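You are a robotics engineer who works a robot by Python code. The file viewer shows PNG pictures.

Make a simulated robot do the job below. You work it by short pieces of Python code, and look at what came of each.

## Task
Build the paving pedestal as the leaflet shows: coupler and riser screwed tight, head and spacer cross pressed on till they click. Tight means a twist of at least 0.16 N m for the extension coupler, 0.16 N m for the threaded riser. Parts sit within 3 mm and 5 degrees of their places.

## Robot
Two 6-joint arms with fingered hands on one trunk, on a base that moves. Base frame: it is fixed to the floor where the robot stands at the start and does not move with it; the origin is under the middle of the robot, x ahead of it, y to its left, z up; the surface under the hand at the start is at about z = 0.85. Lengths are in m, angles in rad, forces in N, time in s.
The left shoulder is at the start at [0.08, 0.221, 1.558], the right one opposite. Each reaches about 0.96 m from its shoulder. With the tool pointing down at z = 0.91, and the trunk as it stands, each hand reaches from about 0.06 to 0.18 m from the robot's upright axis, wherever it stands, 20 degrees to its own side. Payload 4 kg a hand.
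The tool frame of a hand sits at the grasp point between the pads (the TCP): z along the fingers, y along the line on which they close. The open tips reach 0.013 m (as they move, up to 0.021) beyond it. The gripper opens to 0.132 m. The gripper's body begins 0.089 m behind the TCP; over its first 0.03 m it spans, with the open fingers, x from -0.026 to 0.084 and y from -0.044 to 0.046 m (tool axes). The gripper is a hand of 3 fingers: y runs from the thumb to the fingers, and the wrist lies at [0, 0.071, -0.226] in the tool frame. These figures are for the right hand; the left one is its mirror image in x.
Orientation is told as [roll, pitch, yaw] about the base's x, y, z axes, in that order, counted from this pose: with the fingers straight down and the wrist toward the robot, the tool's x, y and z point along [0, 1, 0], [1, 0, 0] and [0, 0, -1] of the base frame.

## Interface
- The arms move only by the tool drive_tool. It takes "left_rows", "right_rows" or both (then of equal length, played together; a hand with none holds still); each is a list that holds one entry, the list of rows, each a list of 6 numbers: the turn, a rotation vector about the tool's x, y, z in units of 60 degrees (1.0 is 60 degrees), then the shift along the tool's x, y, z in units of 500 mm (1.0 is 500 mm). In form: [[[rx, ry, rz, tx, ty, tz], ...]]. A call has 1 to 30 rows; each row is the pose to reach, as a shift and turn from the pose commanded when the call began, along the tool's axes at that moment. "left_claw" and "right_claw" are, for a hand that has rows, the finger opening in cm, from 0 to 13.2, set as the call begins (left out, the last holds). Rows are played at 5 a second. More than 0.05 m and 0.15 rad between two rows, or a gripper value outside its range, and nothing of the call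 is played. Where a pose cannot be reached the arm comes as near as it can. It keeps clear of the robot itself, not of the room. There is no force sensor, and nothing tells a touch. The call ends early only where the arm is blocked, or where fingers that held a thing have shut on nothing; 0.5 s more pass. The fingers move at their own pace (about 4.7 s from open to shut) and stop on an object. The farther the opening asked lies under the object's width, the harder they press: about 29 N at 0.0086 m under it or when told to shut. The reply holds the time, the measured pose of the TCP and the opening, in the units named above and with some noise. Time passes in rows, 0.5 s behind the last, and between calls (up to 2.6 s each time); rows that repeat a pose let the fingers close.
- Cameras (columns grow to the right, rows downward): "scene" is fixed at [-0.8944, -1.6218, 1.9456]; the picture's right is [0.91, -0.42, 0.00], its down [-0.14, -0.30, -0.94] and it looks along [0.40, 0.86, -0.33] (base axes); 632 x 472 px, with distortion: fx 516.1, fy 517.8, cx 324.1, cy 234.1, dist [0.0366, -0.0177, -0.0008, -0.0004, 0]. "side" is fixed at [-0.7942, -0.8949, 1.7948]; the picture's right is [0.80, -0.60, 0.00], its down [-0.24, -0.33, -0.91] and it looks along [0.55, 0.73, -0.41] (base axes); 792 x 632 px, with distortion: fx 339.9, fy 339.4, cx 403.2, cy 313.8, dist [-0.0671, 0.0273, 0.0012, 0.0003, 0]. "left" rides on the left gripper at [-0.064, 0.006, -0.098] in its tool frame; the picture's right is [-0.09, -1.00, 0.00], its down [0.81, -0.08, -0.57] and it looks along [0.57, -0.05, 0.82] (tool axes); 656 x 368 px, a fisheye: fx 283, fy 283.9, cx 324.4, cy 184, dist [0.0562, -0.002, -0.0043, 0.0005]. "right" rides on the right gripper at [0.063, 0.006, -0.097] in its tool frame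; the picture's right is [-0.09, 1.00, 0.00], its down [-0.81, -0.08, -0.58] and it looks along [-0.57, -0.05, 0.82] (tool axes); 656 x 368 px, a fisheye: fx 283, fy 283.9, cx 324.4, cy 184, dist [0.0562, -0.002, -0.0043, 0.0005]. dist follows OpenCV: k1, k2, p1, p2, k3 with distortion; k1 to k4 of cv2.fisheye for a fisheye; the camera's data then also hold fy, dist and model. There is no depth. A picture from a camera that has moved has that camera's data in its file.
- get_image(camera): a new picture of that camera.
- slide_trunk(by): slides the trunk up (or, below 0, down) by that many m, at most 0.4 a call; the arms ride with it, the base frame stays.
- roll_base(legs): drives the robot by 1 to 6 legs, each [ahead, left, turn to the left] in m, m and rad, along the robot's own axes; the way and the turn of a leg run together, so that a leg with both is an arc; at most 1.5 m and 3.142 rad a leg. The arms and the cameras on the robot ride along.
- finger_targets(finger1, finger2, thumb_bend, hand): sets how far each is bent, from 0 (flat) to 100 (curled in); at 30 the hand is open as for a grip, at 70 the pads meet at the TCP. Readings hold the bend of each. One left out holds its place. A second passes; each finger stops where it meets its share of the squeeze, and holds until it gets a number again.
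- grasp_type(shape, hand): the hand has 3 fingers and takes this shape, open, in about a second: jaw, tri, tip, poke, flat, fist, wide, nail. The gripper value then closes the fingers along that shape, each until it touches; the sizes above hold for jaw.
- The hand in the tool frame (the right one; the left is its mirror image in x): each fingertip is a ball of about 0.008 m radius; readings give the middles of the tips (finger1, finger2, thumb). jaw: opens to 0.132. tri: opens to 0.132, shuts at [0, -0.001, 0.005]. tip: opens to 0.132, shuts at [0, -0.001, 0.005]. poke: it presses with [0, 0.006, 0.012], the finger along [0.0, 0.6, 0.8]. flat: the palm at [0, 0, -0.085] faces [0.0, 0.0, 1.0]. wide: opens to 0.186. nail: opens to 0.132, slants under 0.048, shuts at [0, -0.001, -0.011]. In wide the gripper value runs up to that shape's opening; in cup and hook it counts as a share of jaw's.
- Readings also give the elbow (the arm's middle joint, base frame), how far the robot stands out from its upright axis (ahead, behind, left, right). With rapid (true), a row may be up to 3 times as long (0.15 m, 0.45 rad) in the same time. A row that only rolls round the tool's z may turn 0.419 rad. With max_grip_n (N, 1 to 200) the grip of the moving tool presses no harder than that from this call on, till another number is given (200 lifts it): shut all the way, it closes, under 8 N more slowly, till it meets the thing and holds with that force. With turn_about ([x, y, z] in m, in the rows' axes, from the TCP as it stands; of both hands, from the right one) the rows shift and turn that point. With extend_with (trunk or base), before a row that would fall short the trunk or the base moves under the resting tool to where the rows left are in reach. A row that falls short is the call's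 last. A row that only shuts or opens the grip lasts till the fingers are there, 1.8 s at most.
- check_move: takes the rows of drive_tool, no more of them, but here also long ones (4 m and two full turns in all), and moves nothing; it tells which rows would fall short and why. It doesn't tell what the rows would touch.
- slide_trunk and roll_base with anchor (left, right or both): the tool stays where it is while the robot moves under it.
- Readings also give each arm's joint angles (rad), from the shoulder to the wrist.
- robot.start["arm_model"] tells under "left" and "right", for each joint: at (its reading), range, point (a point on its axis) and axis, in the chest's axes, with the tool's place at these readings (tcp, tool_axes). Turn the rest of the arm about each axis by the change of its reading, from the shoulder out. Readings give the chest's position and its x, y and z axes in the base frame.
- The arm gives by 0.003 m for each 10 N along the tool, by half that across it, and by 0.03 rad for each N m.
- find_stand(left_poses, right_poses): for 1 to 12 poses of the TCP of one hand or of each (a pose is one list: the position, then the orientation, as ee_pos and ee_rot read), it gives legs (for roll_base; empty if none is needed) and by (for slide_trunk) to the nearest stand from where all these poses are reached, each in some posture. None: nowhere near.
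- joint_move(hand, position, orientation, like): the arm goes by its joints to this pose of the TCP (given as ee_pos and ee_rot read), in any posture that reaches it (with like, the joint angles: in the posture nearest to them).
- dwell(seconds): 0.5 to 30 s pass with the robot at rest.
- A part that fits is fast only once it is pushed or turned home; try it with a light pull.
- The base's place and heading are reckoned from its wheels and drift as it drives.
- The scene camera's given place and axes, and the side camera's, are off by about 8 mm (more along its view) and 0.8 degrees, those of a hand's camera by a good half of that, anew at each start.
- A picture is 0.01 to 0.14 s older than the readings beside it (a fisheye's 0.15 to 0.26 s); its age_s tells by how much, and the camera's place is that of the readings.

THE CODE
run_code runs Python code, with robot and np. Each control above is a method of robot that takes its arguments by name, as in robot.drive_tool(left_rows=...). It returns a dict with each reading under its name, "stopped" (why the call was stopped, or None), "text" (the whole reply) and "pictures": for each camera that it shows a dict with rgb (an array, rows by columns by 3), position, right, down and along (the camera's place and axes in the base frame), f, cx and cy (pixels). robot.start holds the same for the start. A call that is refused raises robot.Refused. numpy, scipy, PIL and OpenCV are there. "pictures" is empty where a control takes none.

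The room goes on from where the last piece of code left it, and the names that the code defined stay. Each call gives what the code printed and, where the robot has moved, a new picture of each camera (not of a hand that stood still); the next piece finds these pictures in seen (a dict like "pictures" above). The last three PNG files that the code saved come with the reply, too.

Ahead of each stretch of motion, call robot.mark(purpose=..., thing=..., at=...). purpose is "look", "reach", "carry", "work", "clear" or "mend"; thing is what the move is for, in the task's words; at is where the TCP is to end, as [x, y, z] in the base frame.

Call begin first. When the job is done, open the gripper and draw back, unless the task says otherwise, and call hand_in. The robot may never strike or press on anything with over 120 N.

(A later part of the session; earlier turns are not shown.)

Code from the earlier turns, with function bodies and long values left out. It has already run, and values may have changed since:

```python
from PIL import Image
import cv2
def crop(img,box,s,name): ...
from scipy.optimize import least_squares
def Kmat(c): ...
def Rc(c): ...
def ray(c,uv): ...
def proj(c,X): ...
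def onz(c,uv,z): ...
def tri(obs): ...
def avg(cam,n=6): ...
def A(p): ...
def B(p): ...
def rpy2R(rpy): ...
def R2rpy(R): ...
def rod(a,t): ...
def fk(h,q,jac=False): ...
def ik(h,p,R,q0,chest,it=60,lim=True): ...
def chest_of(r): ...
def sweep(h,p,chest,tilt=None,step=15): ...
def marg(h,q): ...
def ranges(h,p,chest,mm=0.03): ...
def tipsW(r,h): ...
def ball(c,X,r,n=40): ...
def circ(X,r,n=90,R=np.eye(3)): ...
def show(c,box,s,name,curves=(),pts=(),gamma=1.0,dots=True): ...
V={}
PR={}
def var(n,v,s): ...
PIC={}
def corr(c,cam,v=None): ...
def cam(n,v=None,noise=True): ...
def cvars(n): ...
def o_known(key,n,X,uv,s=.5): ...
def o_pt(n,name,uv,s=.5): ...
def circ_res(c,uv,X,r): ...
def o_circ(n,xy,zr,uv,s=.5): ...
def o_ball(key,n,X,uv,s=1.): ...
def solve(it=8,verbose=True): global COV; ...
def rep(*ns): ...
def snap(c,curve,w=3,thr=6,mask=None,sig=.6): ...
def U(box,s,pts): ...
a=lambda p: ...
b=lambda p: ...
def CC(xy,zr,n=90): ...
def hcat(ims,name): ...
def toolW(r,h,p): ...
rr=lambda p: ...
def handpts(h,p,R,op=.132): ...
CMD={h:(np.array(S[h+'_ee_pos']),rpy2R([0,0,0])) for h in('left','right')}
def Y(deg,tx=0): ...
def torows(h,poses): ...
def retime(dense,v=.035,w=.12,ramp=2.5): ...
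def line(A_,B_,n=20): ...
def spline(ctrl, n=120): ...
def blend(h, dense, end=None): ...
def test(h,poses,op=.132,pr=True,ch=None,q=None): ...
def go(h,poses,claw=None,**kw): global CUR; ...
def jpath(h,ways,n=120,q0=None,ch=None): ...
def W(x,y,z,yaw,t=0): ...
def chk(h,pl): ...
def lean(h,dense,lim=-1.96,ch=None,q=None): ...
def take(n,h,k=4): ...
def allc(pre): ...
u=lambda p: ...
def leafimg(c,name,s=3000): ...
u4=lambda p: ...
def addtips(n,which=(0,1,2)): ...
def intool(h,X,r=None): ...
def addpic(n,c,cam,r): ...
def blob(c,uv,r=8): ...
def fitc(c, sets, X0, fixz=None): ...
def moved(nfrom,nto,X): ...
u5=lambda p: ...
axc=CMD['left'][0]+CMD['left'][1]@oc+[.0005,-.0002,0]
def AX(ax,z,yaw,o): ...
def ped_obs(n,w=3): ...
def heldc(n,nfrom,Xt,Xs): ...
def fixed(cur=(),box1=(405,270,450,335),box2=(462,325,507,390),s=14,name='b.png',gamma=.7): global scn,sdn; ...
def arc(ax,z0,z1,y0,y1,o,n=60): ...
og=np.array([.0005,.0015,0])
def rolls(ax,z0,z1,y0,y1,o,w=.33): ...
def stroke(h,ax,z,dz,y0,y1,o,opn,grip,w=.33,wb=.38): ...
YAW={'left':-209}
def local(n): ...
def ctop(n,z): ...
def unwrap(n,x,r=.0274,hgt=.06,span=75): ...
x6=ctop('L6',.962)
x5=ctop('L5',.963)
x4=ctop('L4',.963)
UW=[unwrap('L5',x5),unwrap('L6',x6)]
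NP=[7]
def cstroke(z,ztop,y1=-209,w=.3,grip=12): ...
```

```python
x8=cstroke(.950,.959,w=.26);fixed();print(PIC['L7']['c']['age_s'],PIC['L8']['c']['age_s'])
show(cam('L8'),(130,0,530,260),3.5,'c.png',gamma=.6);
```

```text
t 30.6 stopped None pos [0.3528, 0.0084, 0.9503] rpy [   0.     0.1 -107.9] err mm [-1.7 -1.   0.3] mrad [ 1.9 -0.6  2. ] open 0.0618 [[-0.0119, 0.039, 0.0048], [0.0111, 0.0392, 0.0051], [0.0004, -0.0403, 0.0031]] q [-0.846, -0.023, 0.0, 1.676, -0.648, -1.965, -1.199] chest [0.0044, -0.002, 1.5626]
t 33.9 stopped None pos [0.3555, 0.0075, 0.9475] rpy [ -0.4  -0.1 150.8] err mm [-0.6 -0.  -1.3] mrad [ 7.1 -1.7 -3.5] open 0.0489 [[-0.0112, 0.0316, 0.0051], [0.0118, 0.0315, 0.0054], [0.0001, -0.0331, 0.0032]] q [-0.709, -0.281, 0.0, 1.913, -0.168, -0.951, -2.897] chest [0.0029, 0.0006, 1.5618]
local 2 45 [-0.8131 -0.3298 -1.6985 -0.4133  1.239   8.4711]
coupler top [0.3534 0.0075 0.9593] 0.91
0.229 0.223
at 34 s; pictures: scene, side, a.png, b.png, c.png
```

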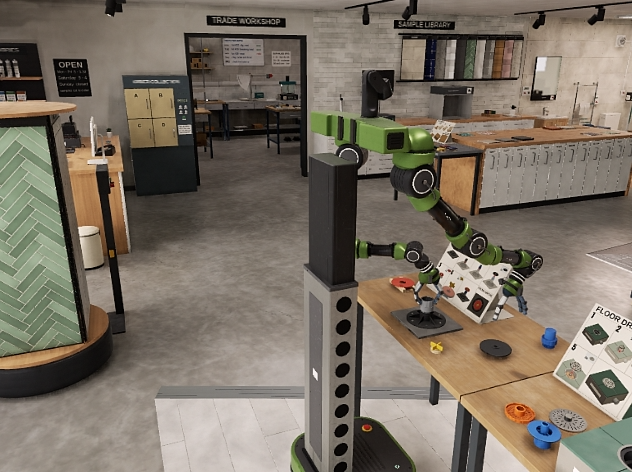

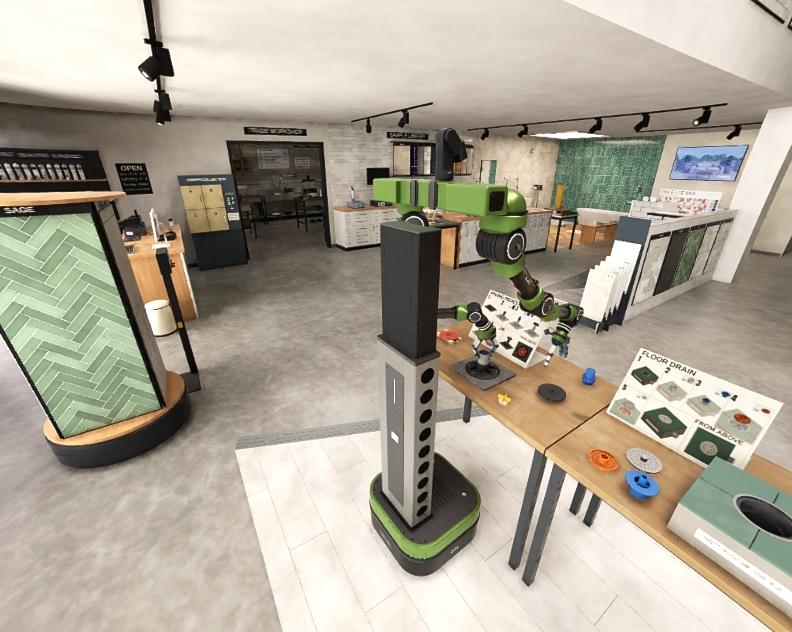

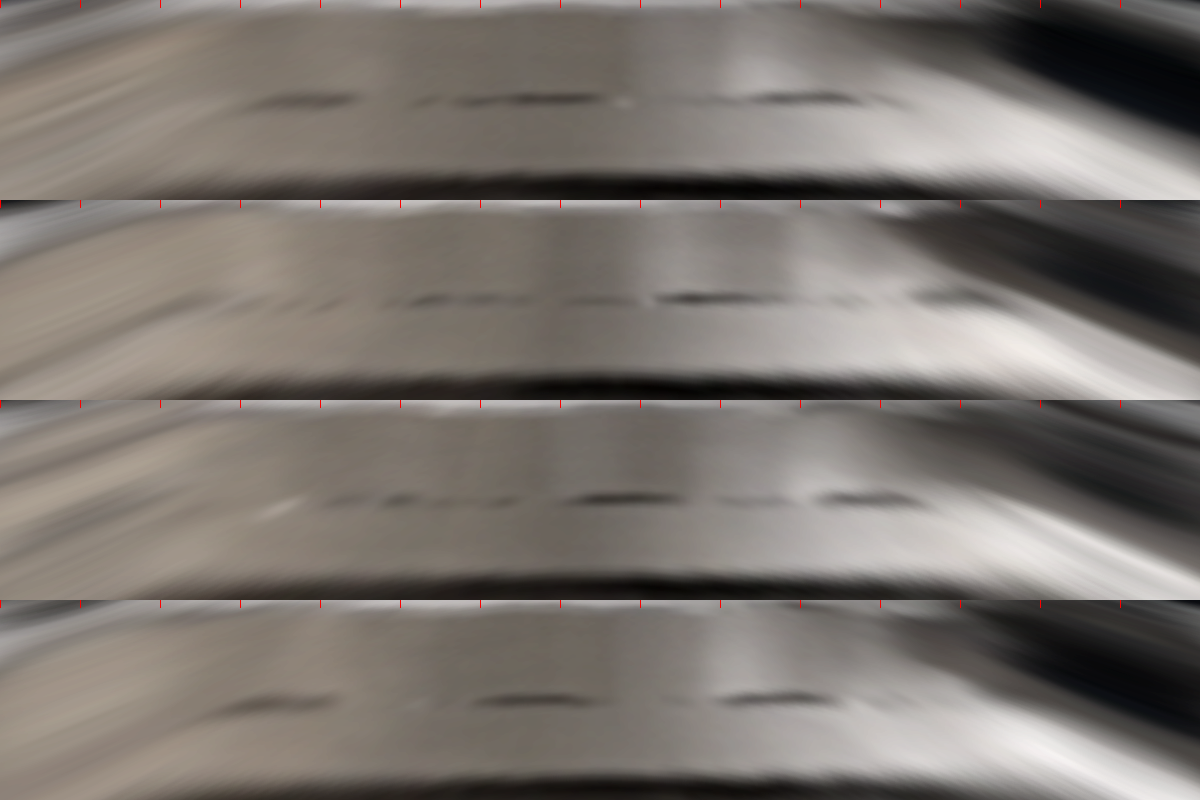

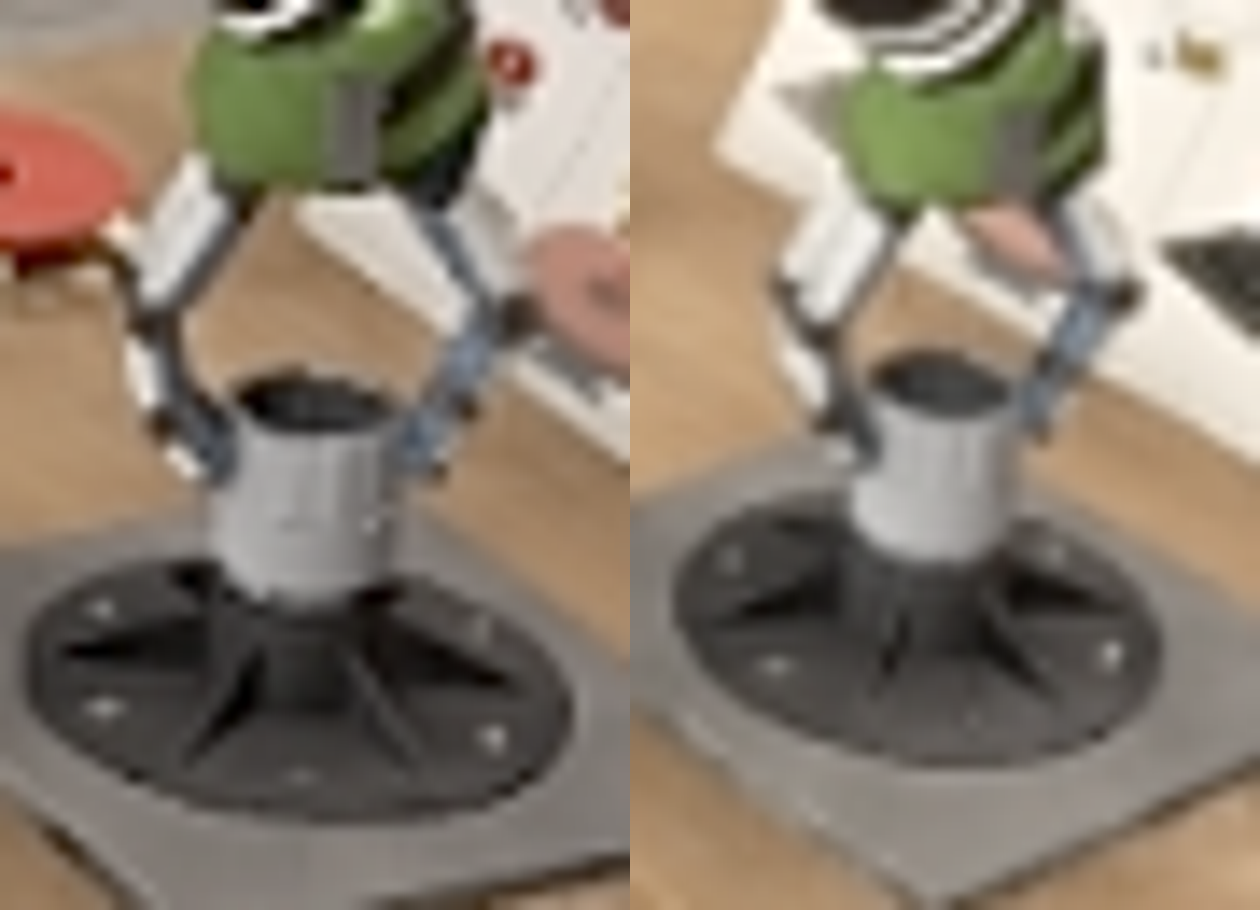

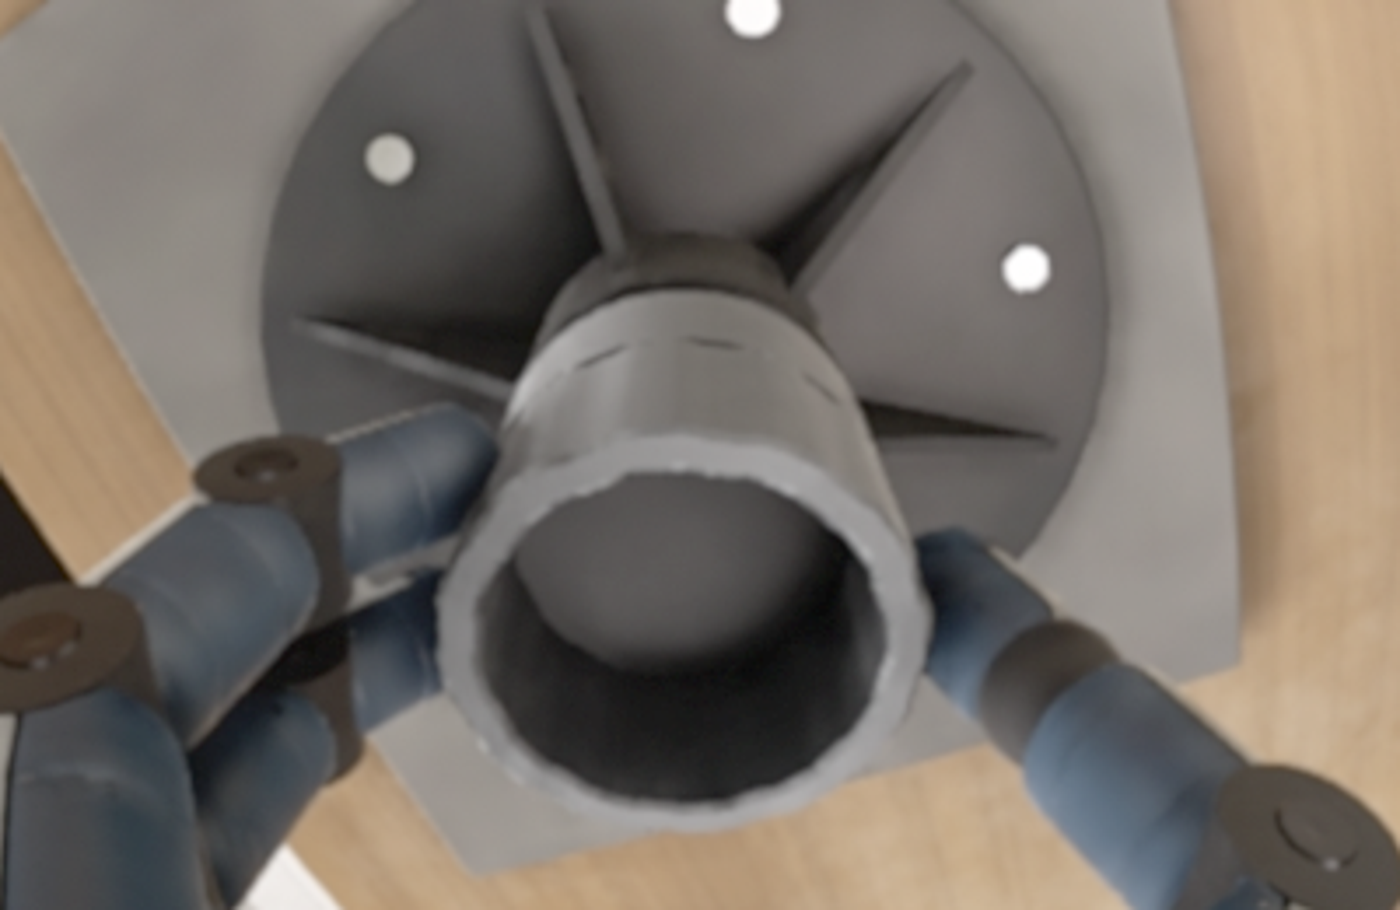

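```python
x9=cstroke(.949,.958,w=.22);fixed()
show(cam('L9'),(130,0,530,260),3.5,'c.png',gamma=.6);
```

```text
t 36.7 stopped None pos [0.3518, 0.008, 0.9488] rpy [   0.    -0.1 -107.9] err mm [-2.7 -1.4 -0.2] mrad [-1.   0.3  2. ] open 0.0615 [[-0.0124, 0.0389, 0.0052], [0.0128, 0.0385, 0.0058], [-0.0005, -0.0401, 0.0031]] q [-0.845, -0.023, 0.0, 1.674, -0.644, -1.963, -1.196] chest [0.0031, 0.0011, 1.5623]
t 40.2 stopped None pos [0.3551, 0.0085, 0.9477] rpy [ -0.2   0.1 151.2] err mm [-1.   1.  -0.1] mrad [ 2.1 -2.3  3.6] open 0.0489 [[-0.0115, 0.0306, 0.0047], [0.0123, 0.0314, 0.0048], [-0.0003, -0.0342, 0.0042]] q [-0.707, -0.283, 0.0, 1.913, -0.166, -0.944, -2.892] chest [0.0038, 0.0009, 1.5619]
local 2 45 [ 0.1835 -0.4412 -0.7717 -0.3052  0.4482  3.6979]
coupler top [0.3539 0.0083 0.9588] 0.88
at 40 s; pictures: scene, side, a.png, b.png, c.png
```

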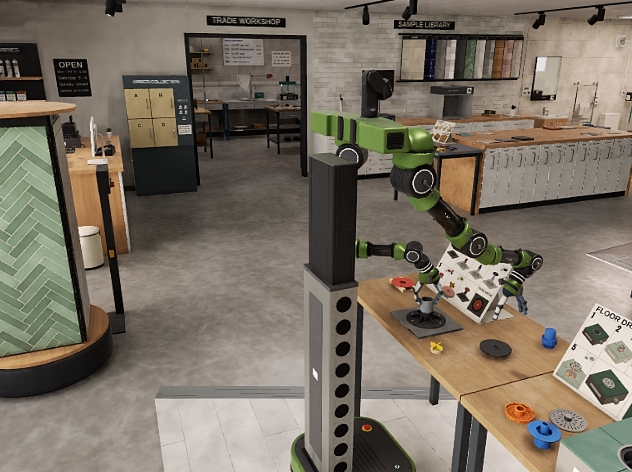

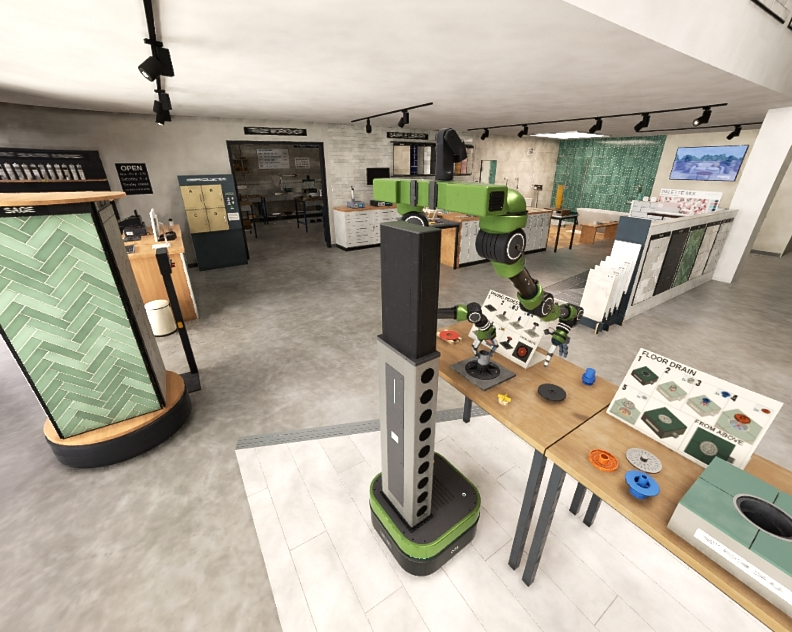

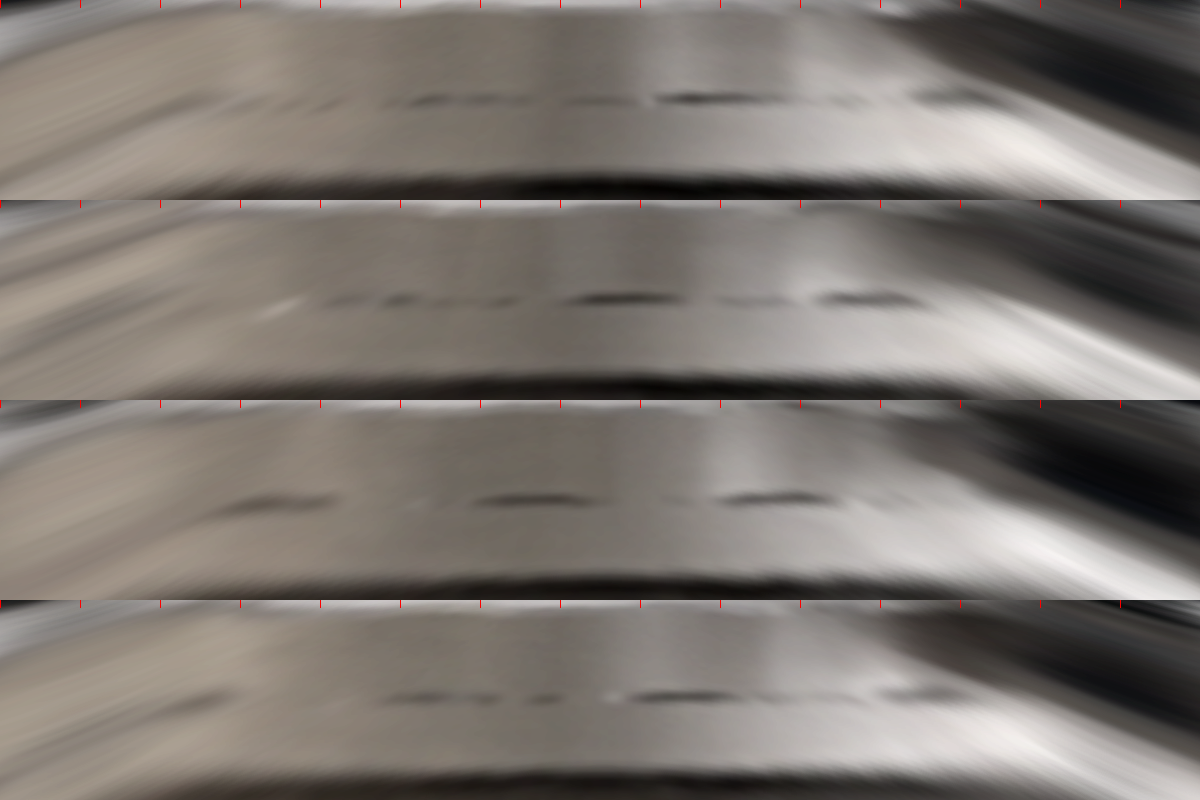

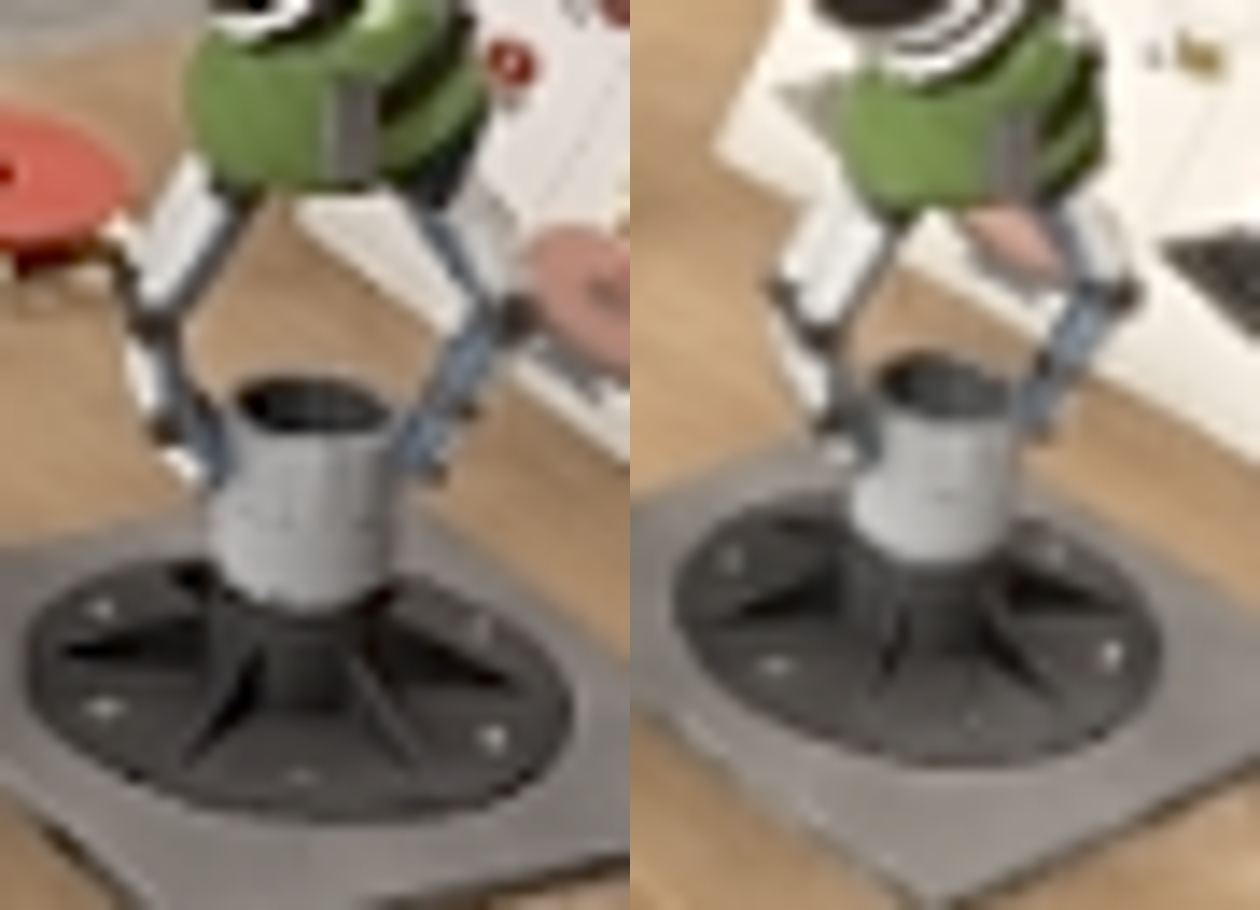

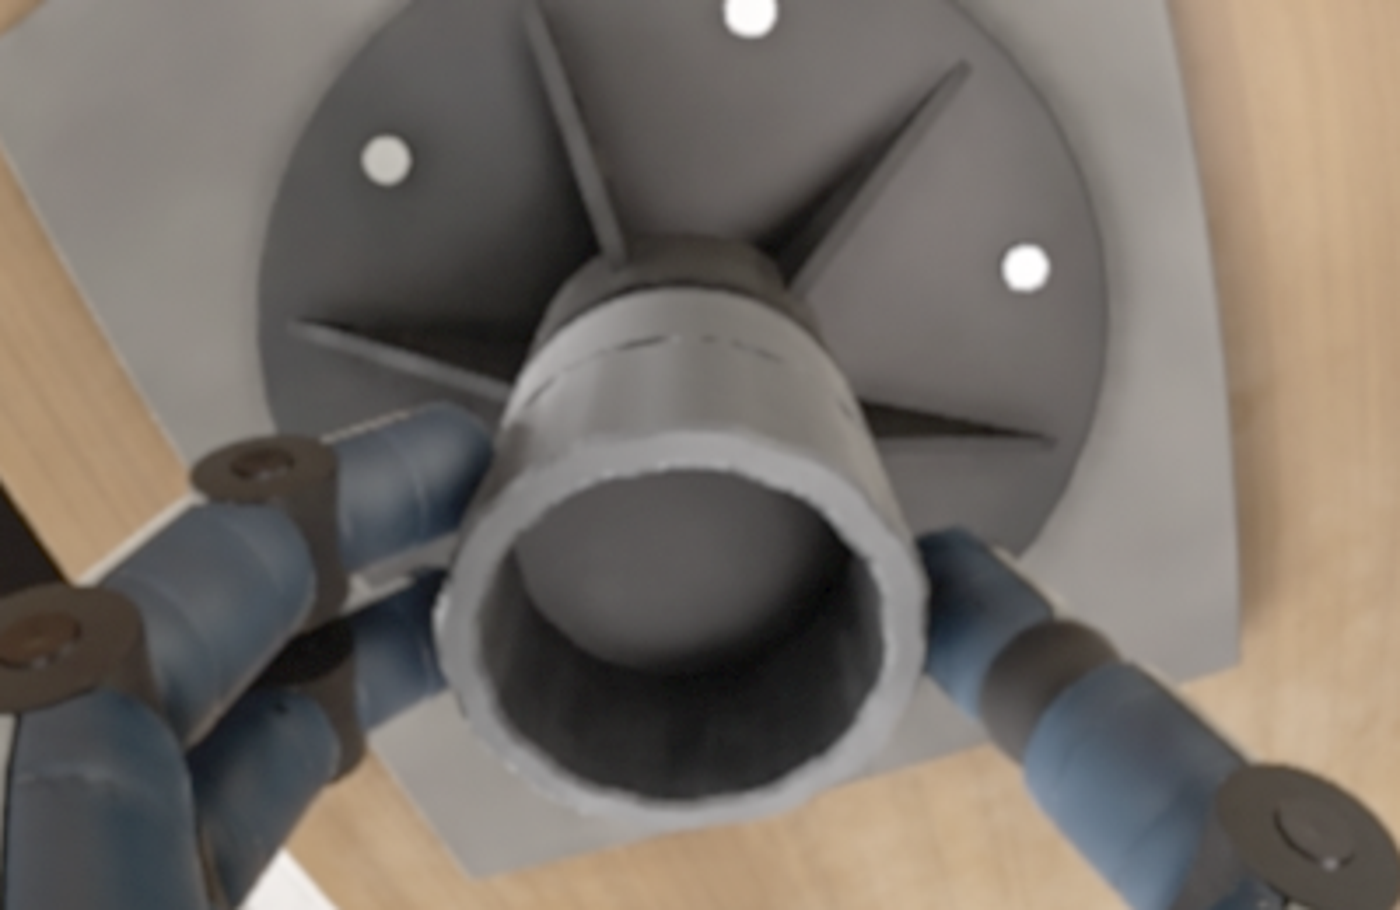

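```python
x10=cstroke(.948,.958,w=.22);fixed()
show(cam('L10'),(130,0,530,260),3.5,'c.png',gamma=.6);
```

```text
t 43.2 stopped None pos [0.3528, 0.0096, 0.9478] rpy [  -0.2    0.  -107.8] err mm [-1.7  0.2 -0.2] mrad [0.9 2.9 3. ] open 0.0616 [[-0.0121, 0.0392, 0.0045], [0.0122, 0.0383, 0.0052], [-0.0001, -0.0398, 0.0039]] q [-0.843, -0.023, 0.0, 1.669, -0.644, -1.963, -1.197] chest [0.0039, -0.0001, 1.5616]
t 46.6 stopped None pos [0.3549, 0.0094, 0.9478] rpy [ -0.2   0.4 151.2] err mm [-1.2  1.9  1. ] mrad [-0.8 -7.6  3.6] open 0.0484 [[-0.0125, 0.0314, 0.0045], [0.0125, 0.0316, 0.0051], [-0.0006, -0.0332, 0.0039]] q [-0.707, -0.284, 0.0, 1.911, -0.169, -0.937, -2.889] chest [0.0043, -0.0, 1.5621]
local 2 45 [-1.0758  0.9123 -1.0395  0.5074  1.812  17.5469]
coupler top [0.3535 0.0077 0.9569] 0.97
at 47 s; pictures: scene, side, a.png, b.png, c.png
```

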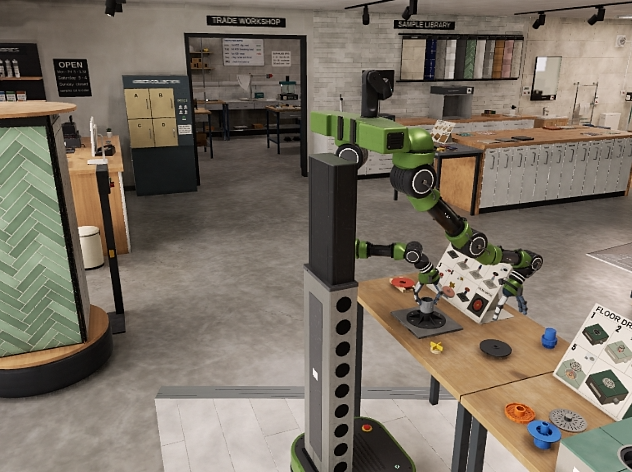

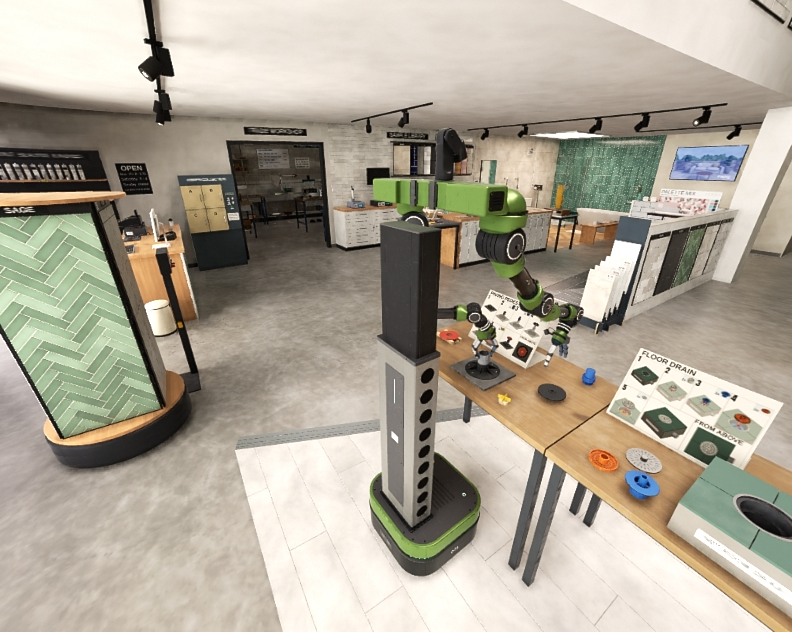

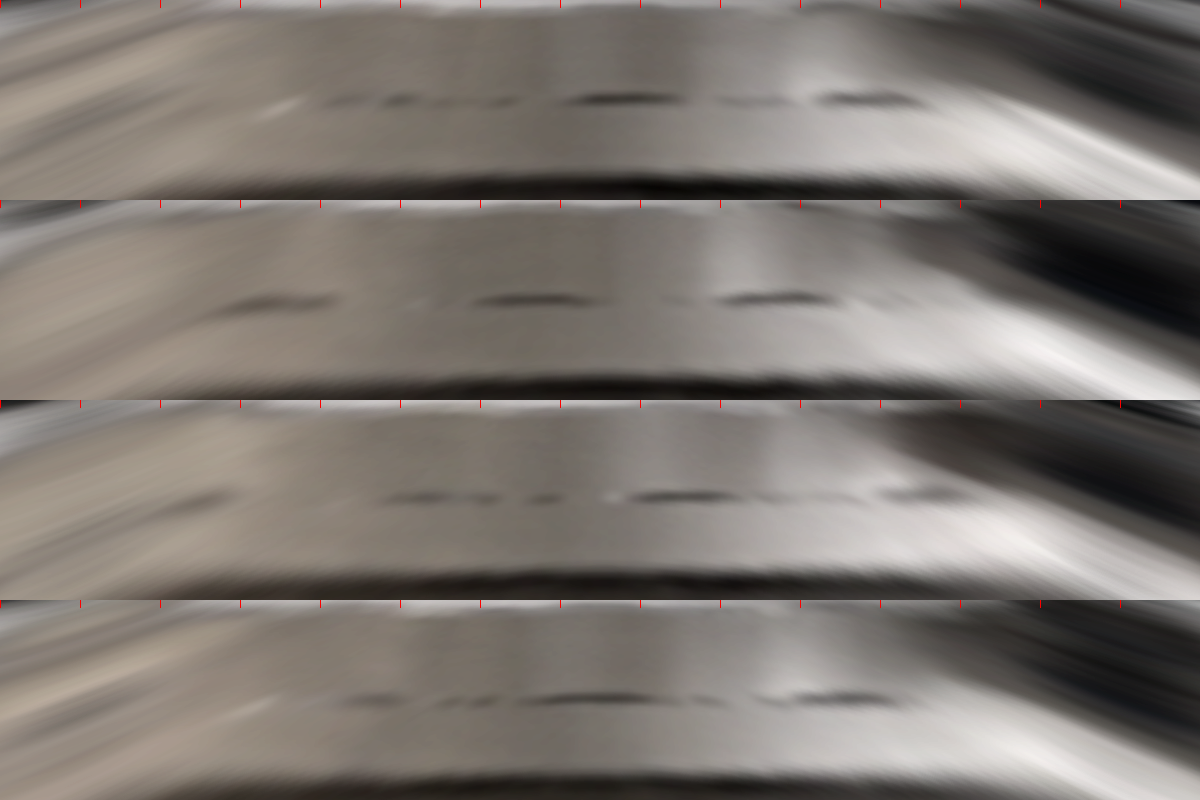

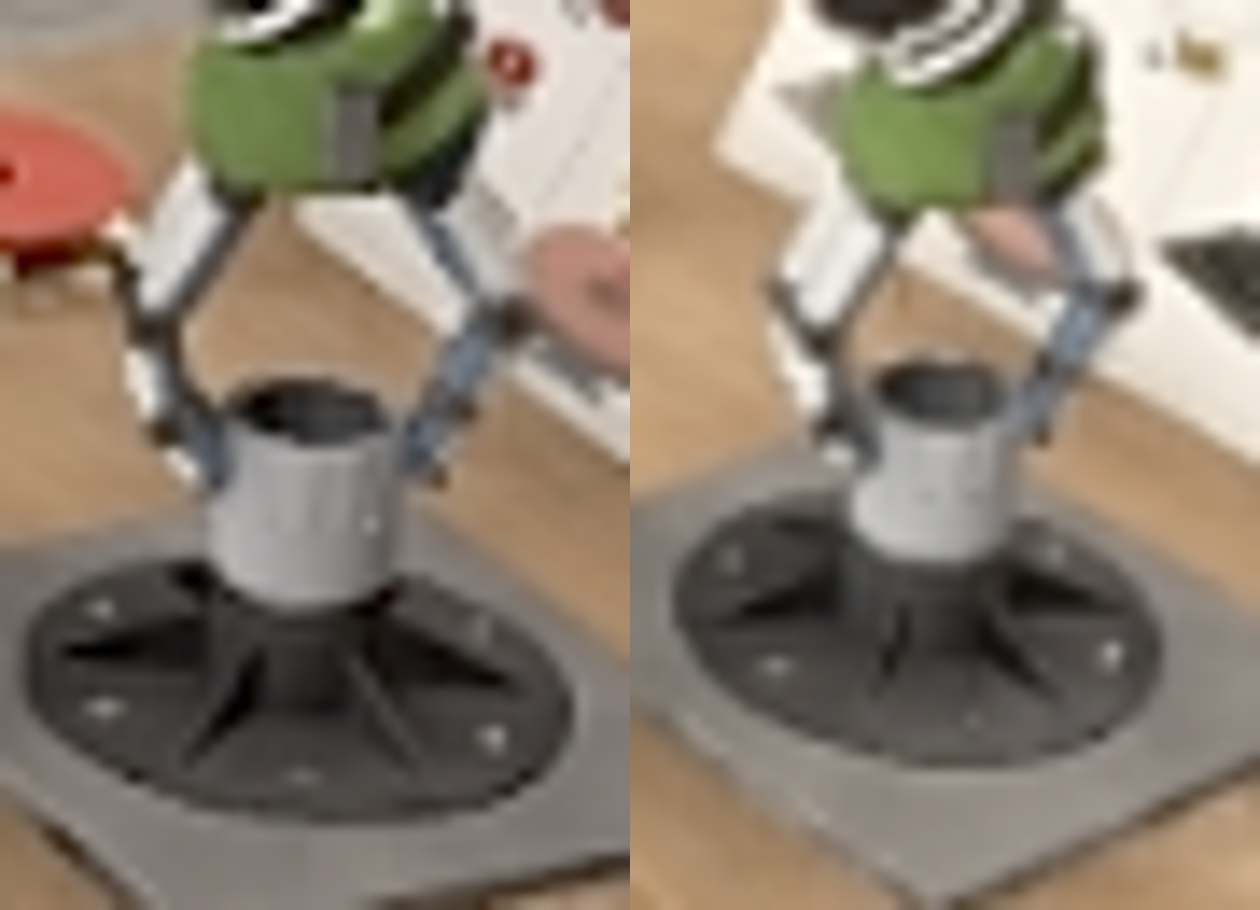

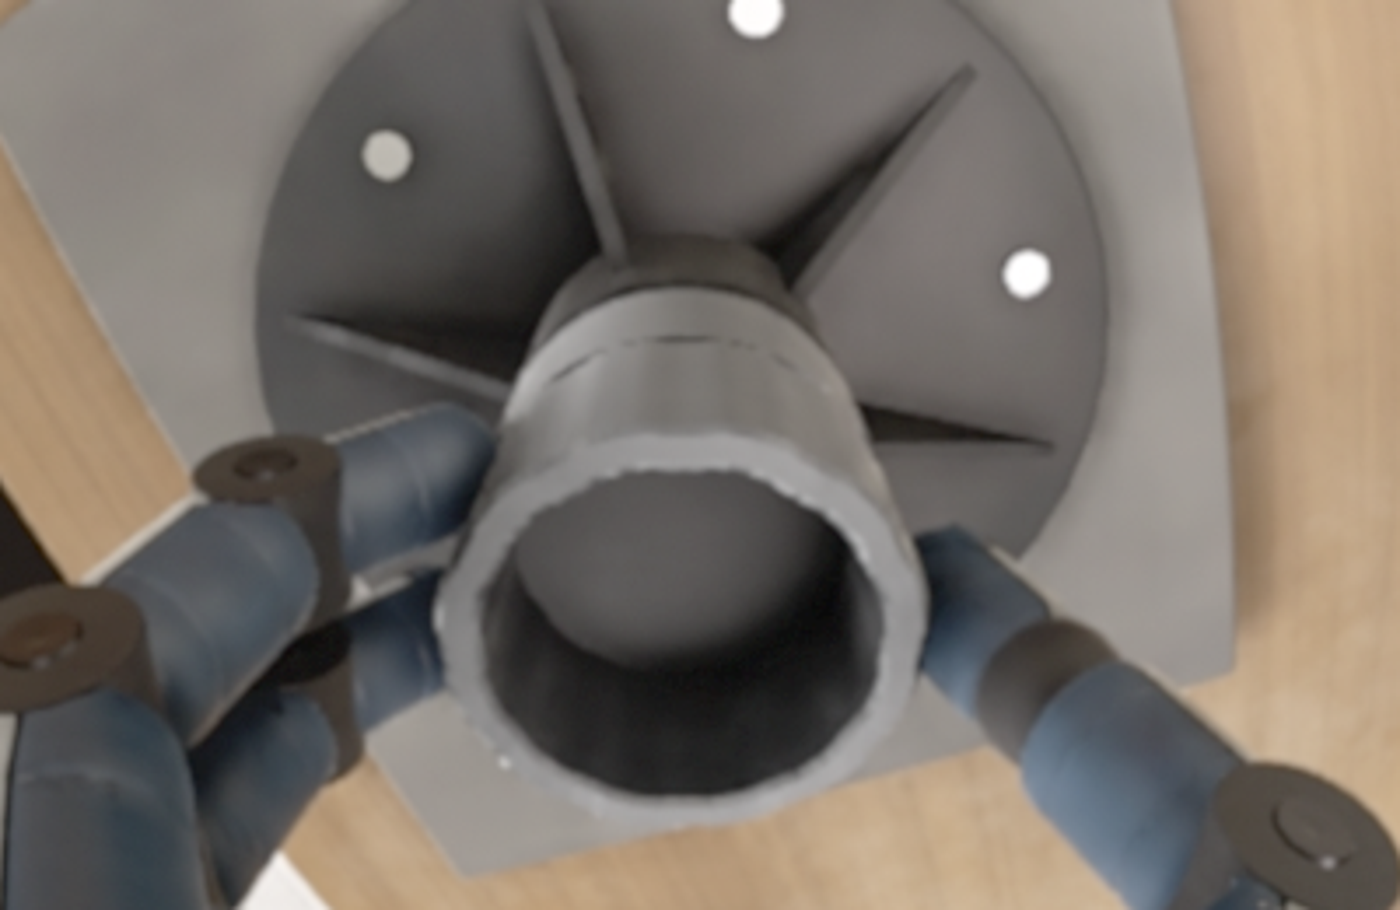

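```python
print([PIC['L%d'%i]['c']['age_s'] for i in range(5,11)])
def meas(ztop):
    n='L%d'%NP[0];NP[0]+=1;c=take(n,'left');local(n);x=ctop(n,ztop);print(n,'age',c['age_s']);UW.append(unwrap(n,x));Image.fromarray(np.vstack(UW[-4:])).save('a.png');return x
def back(h,ax,z,y0,o,opn):
    r=go(h,[CMD[h]]+retime(blend(h,arc(ax,z,z,YAW[h],y0,o)),.02,.38,ramp=1.6),claw=opn);YAW[h]=y0
def fwd(h,ax,z,y1,o,grip,w=.22,close=True):
    y0=YAW[h];r=go(h,([CMD[h]] if close else [])+rolls(ax,z,z-.004*(y0-y1)/360,y0,y1,o,w),claw=0,max_grip_n=grip);YAW[h]=y1
back('left',axc,.947,-108,og,6.2);meas(.957)
fwd('left',axc,.947,-209,og,12);x=meas(.956);fixed()
show(cam('L12'),(130,0,530,260),3.5,'c.png',gamma=.6);
```

```text
[0.24, 0.234, 0.229, 0.223, 0.249, 0.242]
t 49.4 stopped None pos [0.353, 0.0086, 0.9463] rpy [   0.2    0.4 -107.9] err mm [-1.5 -0.8 -0.7] mrad [ 5.4 -6.   1.9] open 0.0614 [[-0.0129, 0.0383, 0.0051], [0.0124, 0.0384, 0.006], [0.0005, -0.0395, 0.0035]] q [-0.846, -0.021, 0.0, 1.665, -0.649, -1.962, -1.19] chest [0.0043, -0.0007, 1.5632]
local 3 42 [ -0.8519   1.0109  -0.8761   0.2683   0.2218 -28.6504]
coupler top [0.3538 0.0072 0.9571] 1.03
L11 age 0.231
t 52.8 stopped None pos [0.3559, 0.0085, 0.946] rpy [ -0.3   0.2 151. ] err mm [-0.2  1.   0.1] mrad [ 3.3 -6.4 -0.4] open 0.0484 [[-0.0125, 0.0314, 0.0044], [0.0122, 0.0318, 0.0053], [0.001, -0.0342, 0.0038]] q [-0.707, -0.283, 0.0, 1.906, -0.168, -0.935, -2.89] chest [0.0046, 0.0017, 1.5623]
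local 2 44 [-0.2458  0.3591 -1.3692  0.031   0.9621 22.0811]
coupler top [0.3537 0.0078 0.9559] 0.97
L12 age 0.252
at 53 s; pictures: scene, side, a.png, b.png, c.png
```

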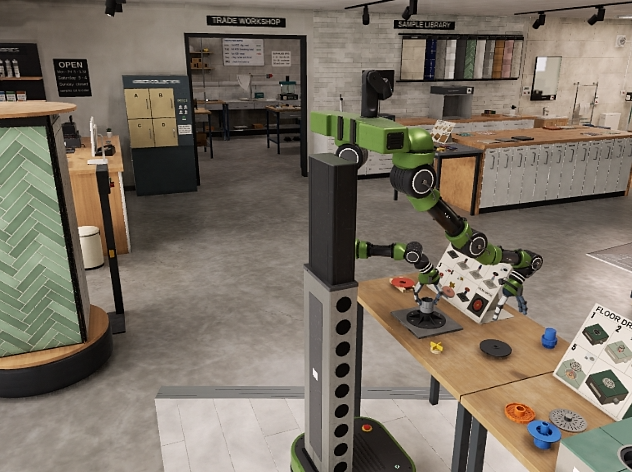

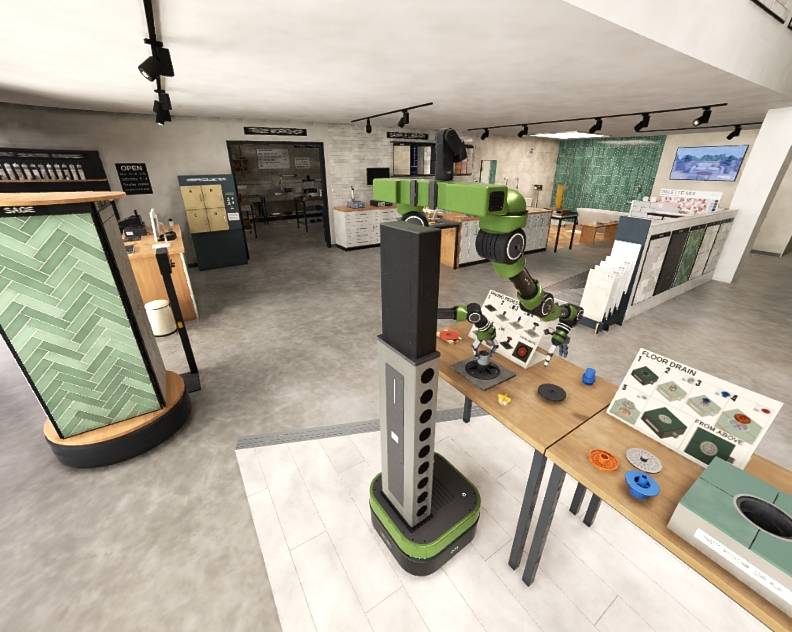

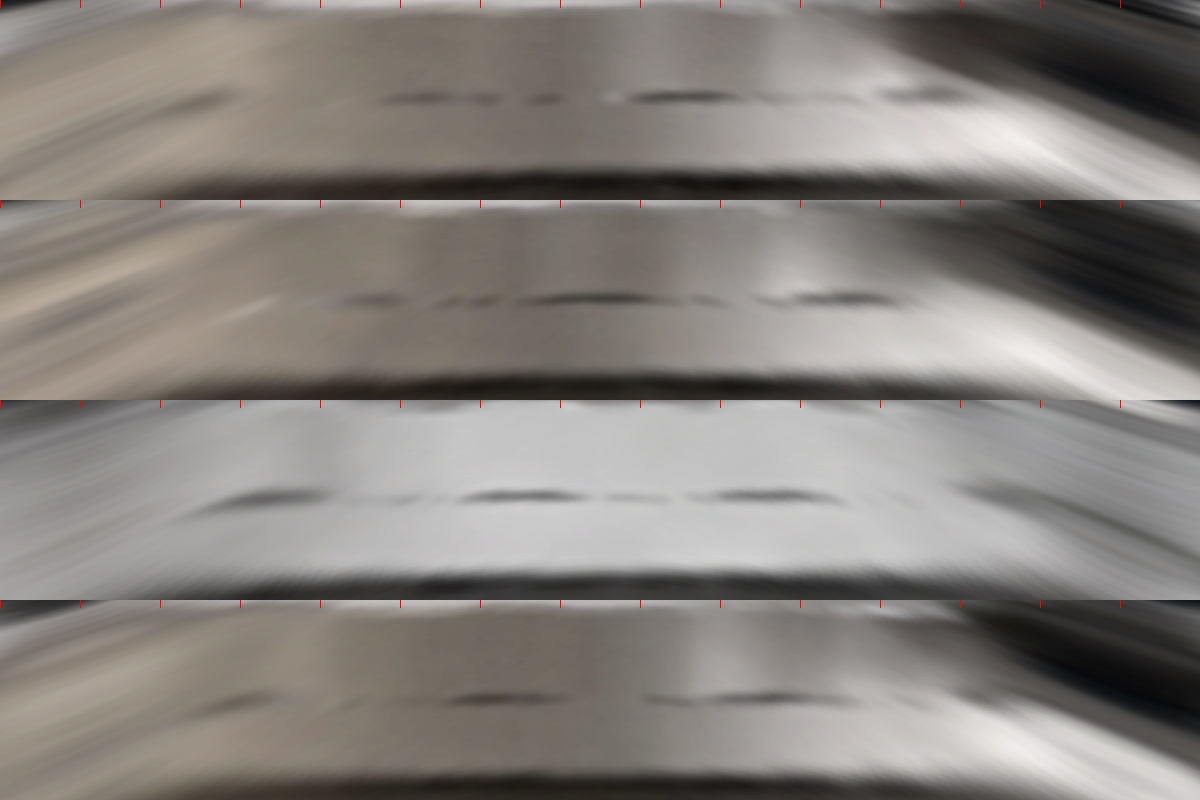

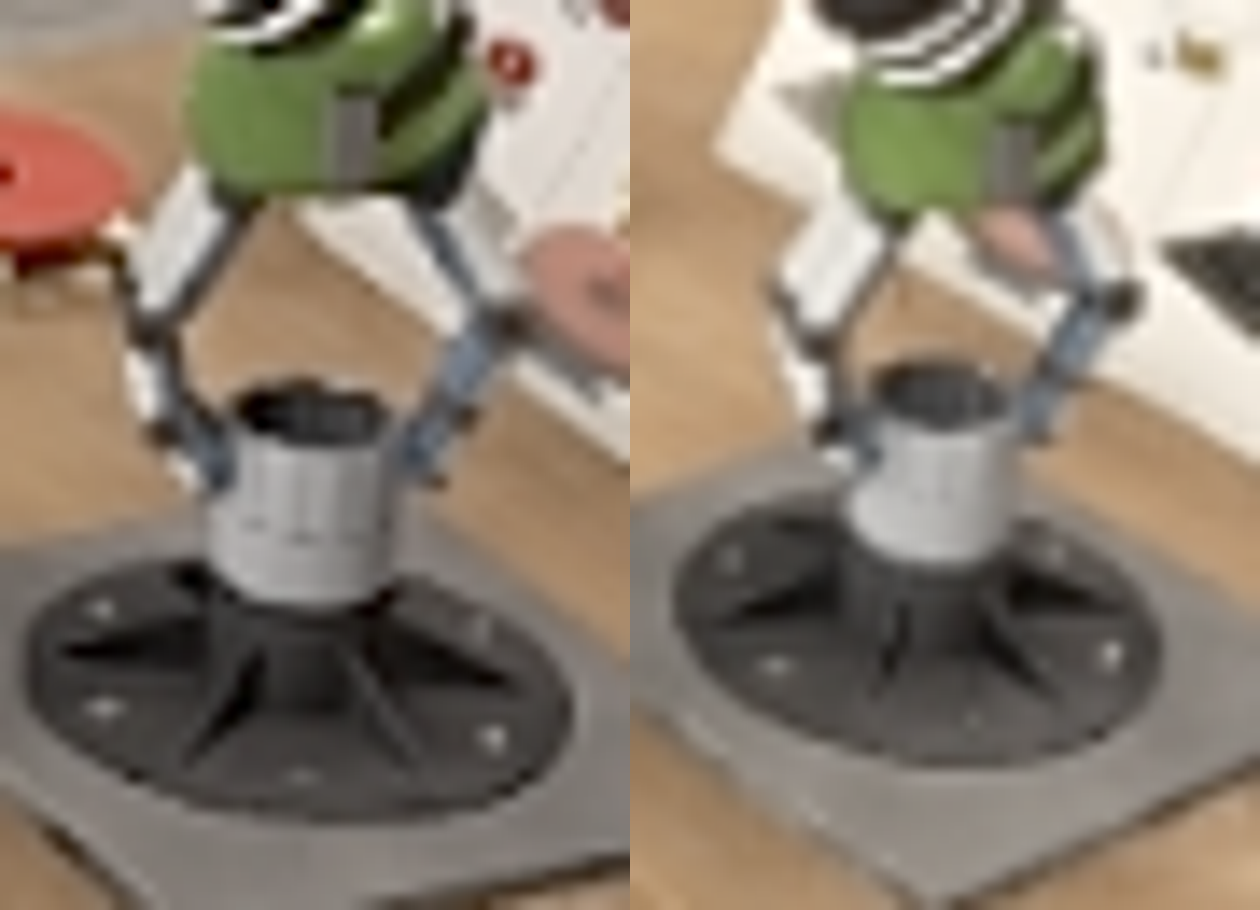

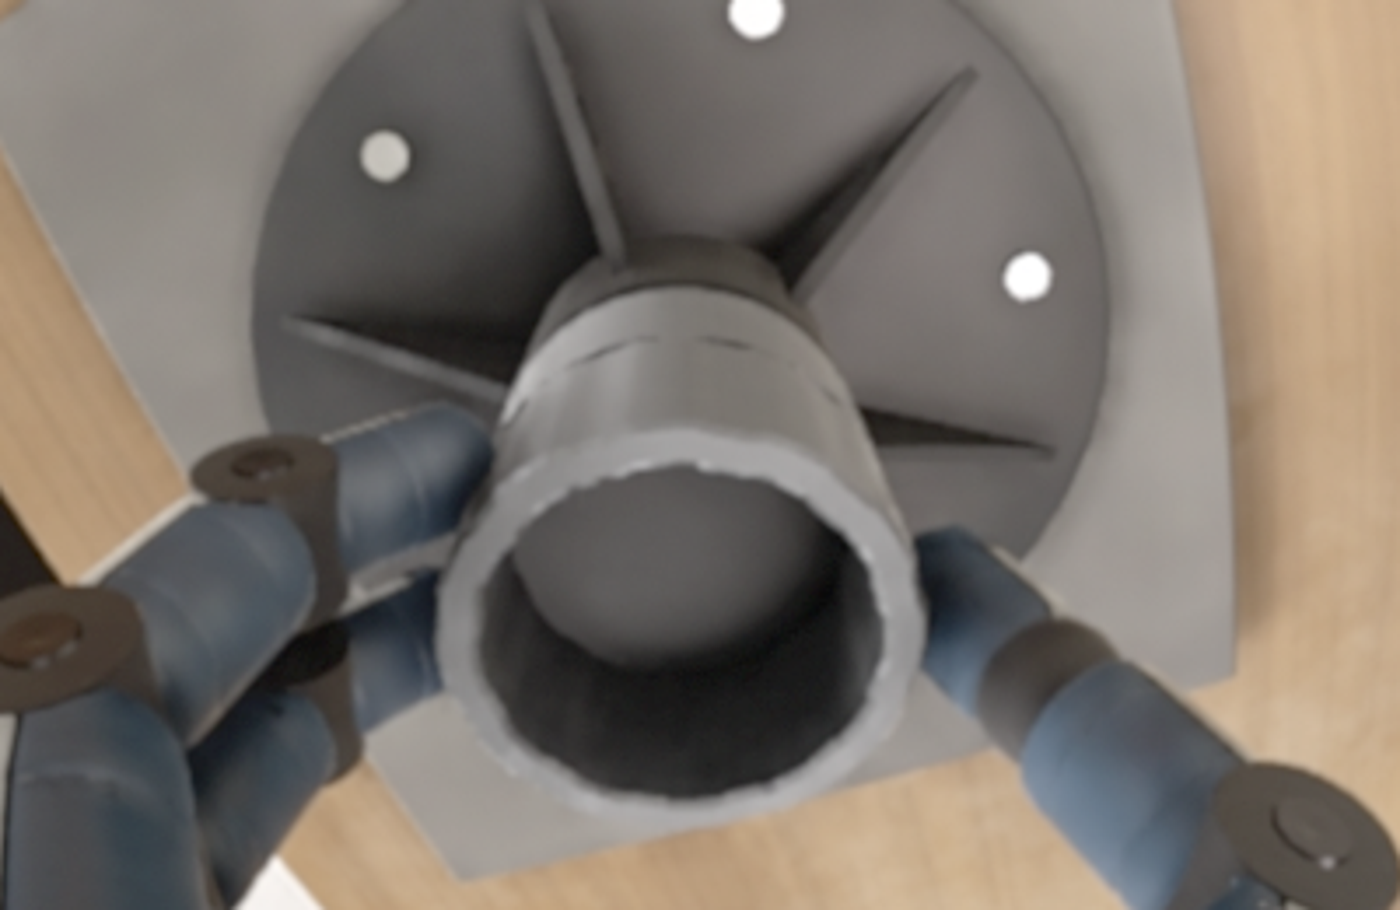

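```python
back('left',axc,.946,-108,og,6.2);meas(.956)
fwd('left',axc,.946,-162,og,12,w=.15);x=meas(.9555);fixed()
show(cam('L14'),(130,0,530,260),3.5,'c.png',gamma=.6);
```

```text
t 55.6 stopped None pos [0.3537, 0.0081, 0.9476] rpy [  -0.2    0.1 -107.9] err mm [-0.8 -1.3  1.6] mrad [2.2 3.5 2. ] open 0.0612 [[-0.012, 0.0397, 0.005], [0.0122, 0.0382, 0.0052], [-0.0003, -0.0399, 0.0036]] q [-0.843, -0.021, 0.0, 1.662, -0.644, -1.958, -1.192] chest [0.0048, -0.0009, 1.5618]
local 3 44 [  1.8812  -0.476   -2.1543   0.0828  -1.1425 -32.9526]
coupler top [0.3539 0.0076 0.9561] 0.98
L13 age 0.242
t 58.7 stopped None pos [0.3531, 0.0086, 0.9454] rpy [  -0.3    0.1 -162.3] err mm [-2.7 -0.1  0. ] mrad [ 6.   0.9 -4.6] open 0.0482 [[-0.0123, 0.0312, 0.0049], [0.0122, 0.0324, 0.0048], [-0.0004, -0.0333, 0.0044]] q [-0.853, -0.187, 0.0, 1.824, -0.651, -1.368, -1.934] chest [0.0039, 0.0001, 1.5605]
local 3 43 [ 0.0771  0.3574 -1.4385 -0.1073 -1.2771 19.4269]
coupler top [0.3536 0.0076 0.956 ] 1.08
L14 age 0.246
at 59 s; pictures: scene, left, side, a.png, b.png, c.png
```

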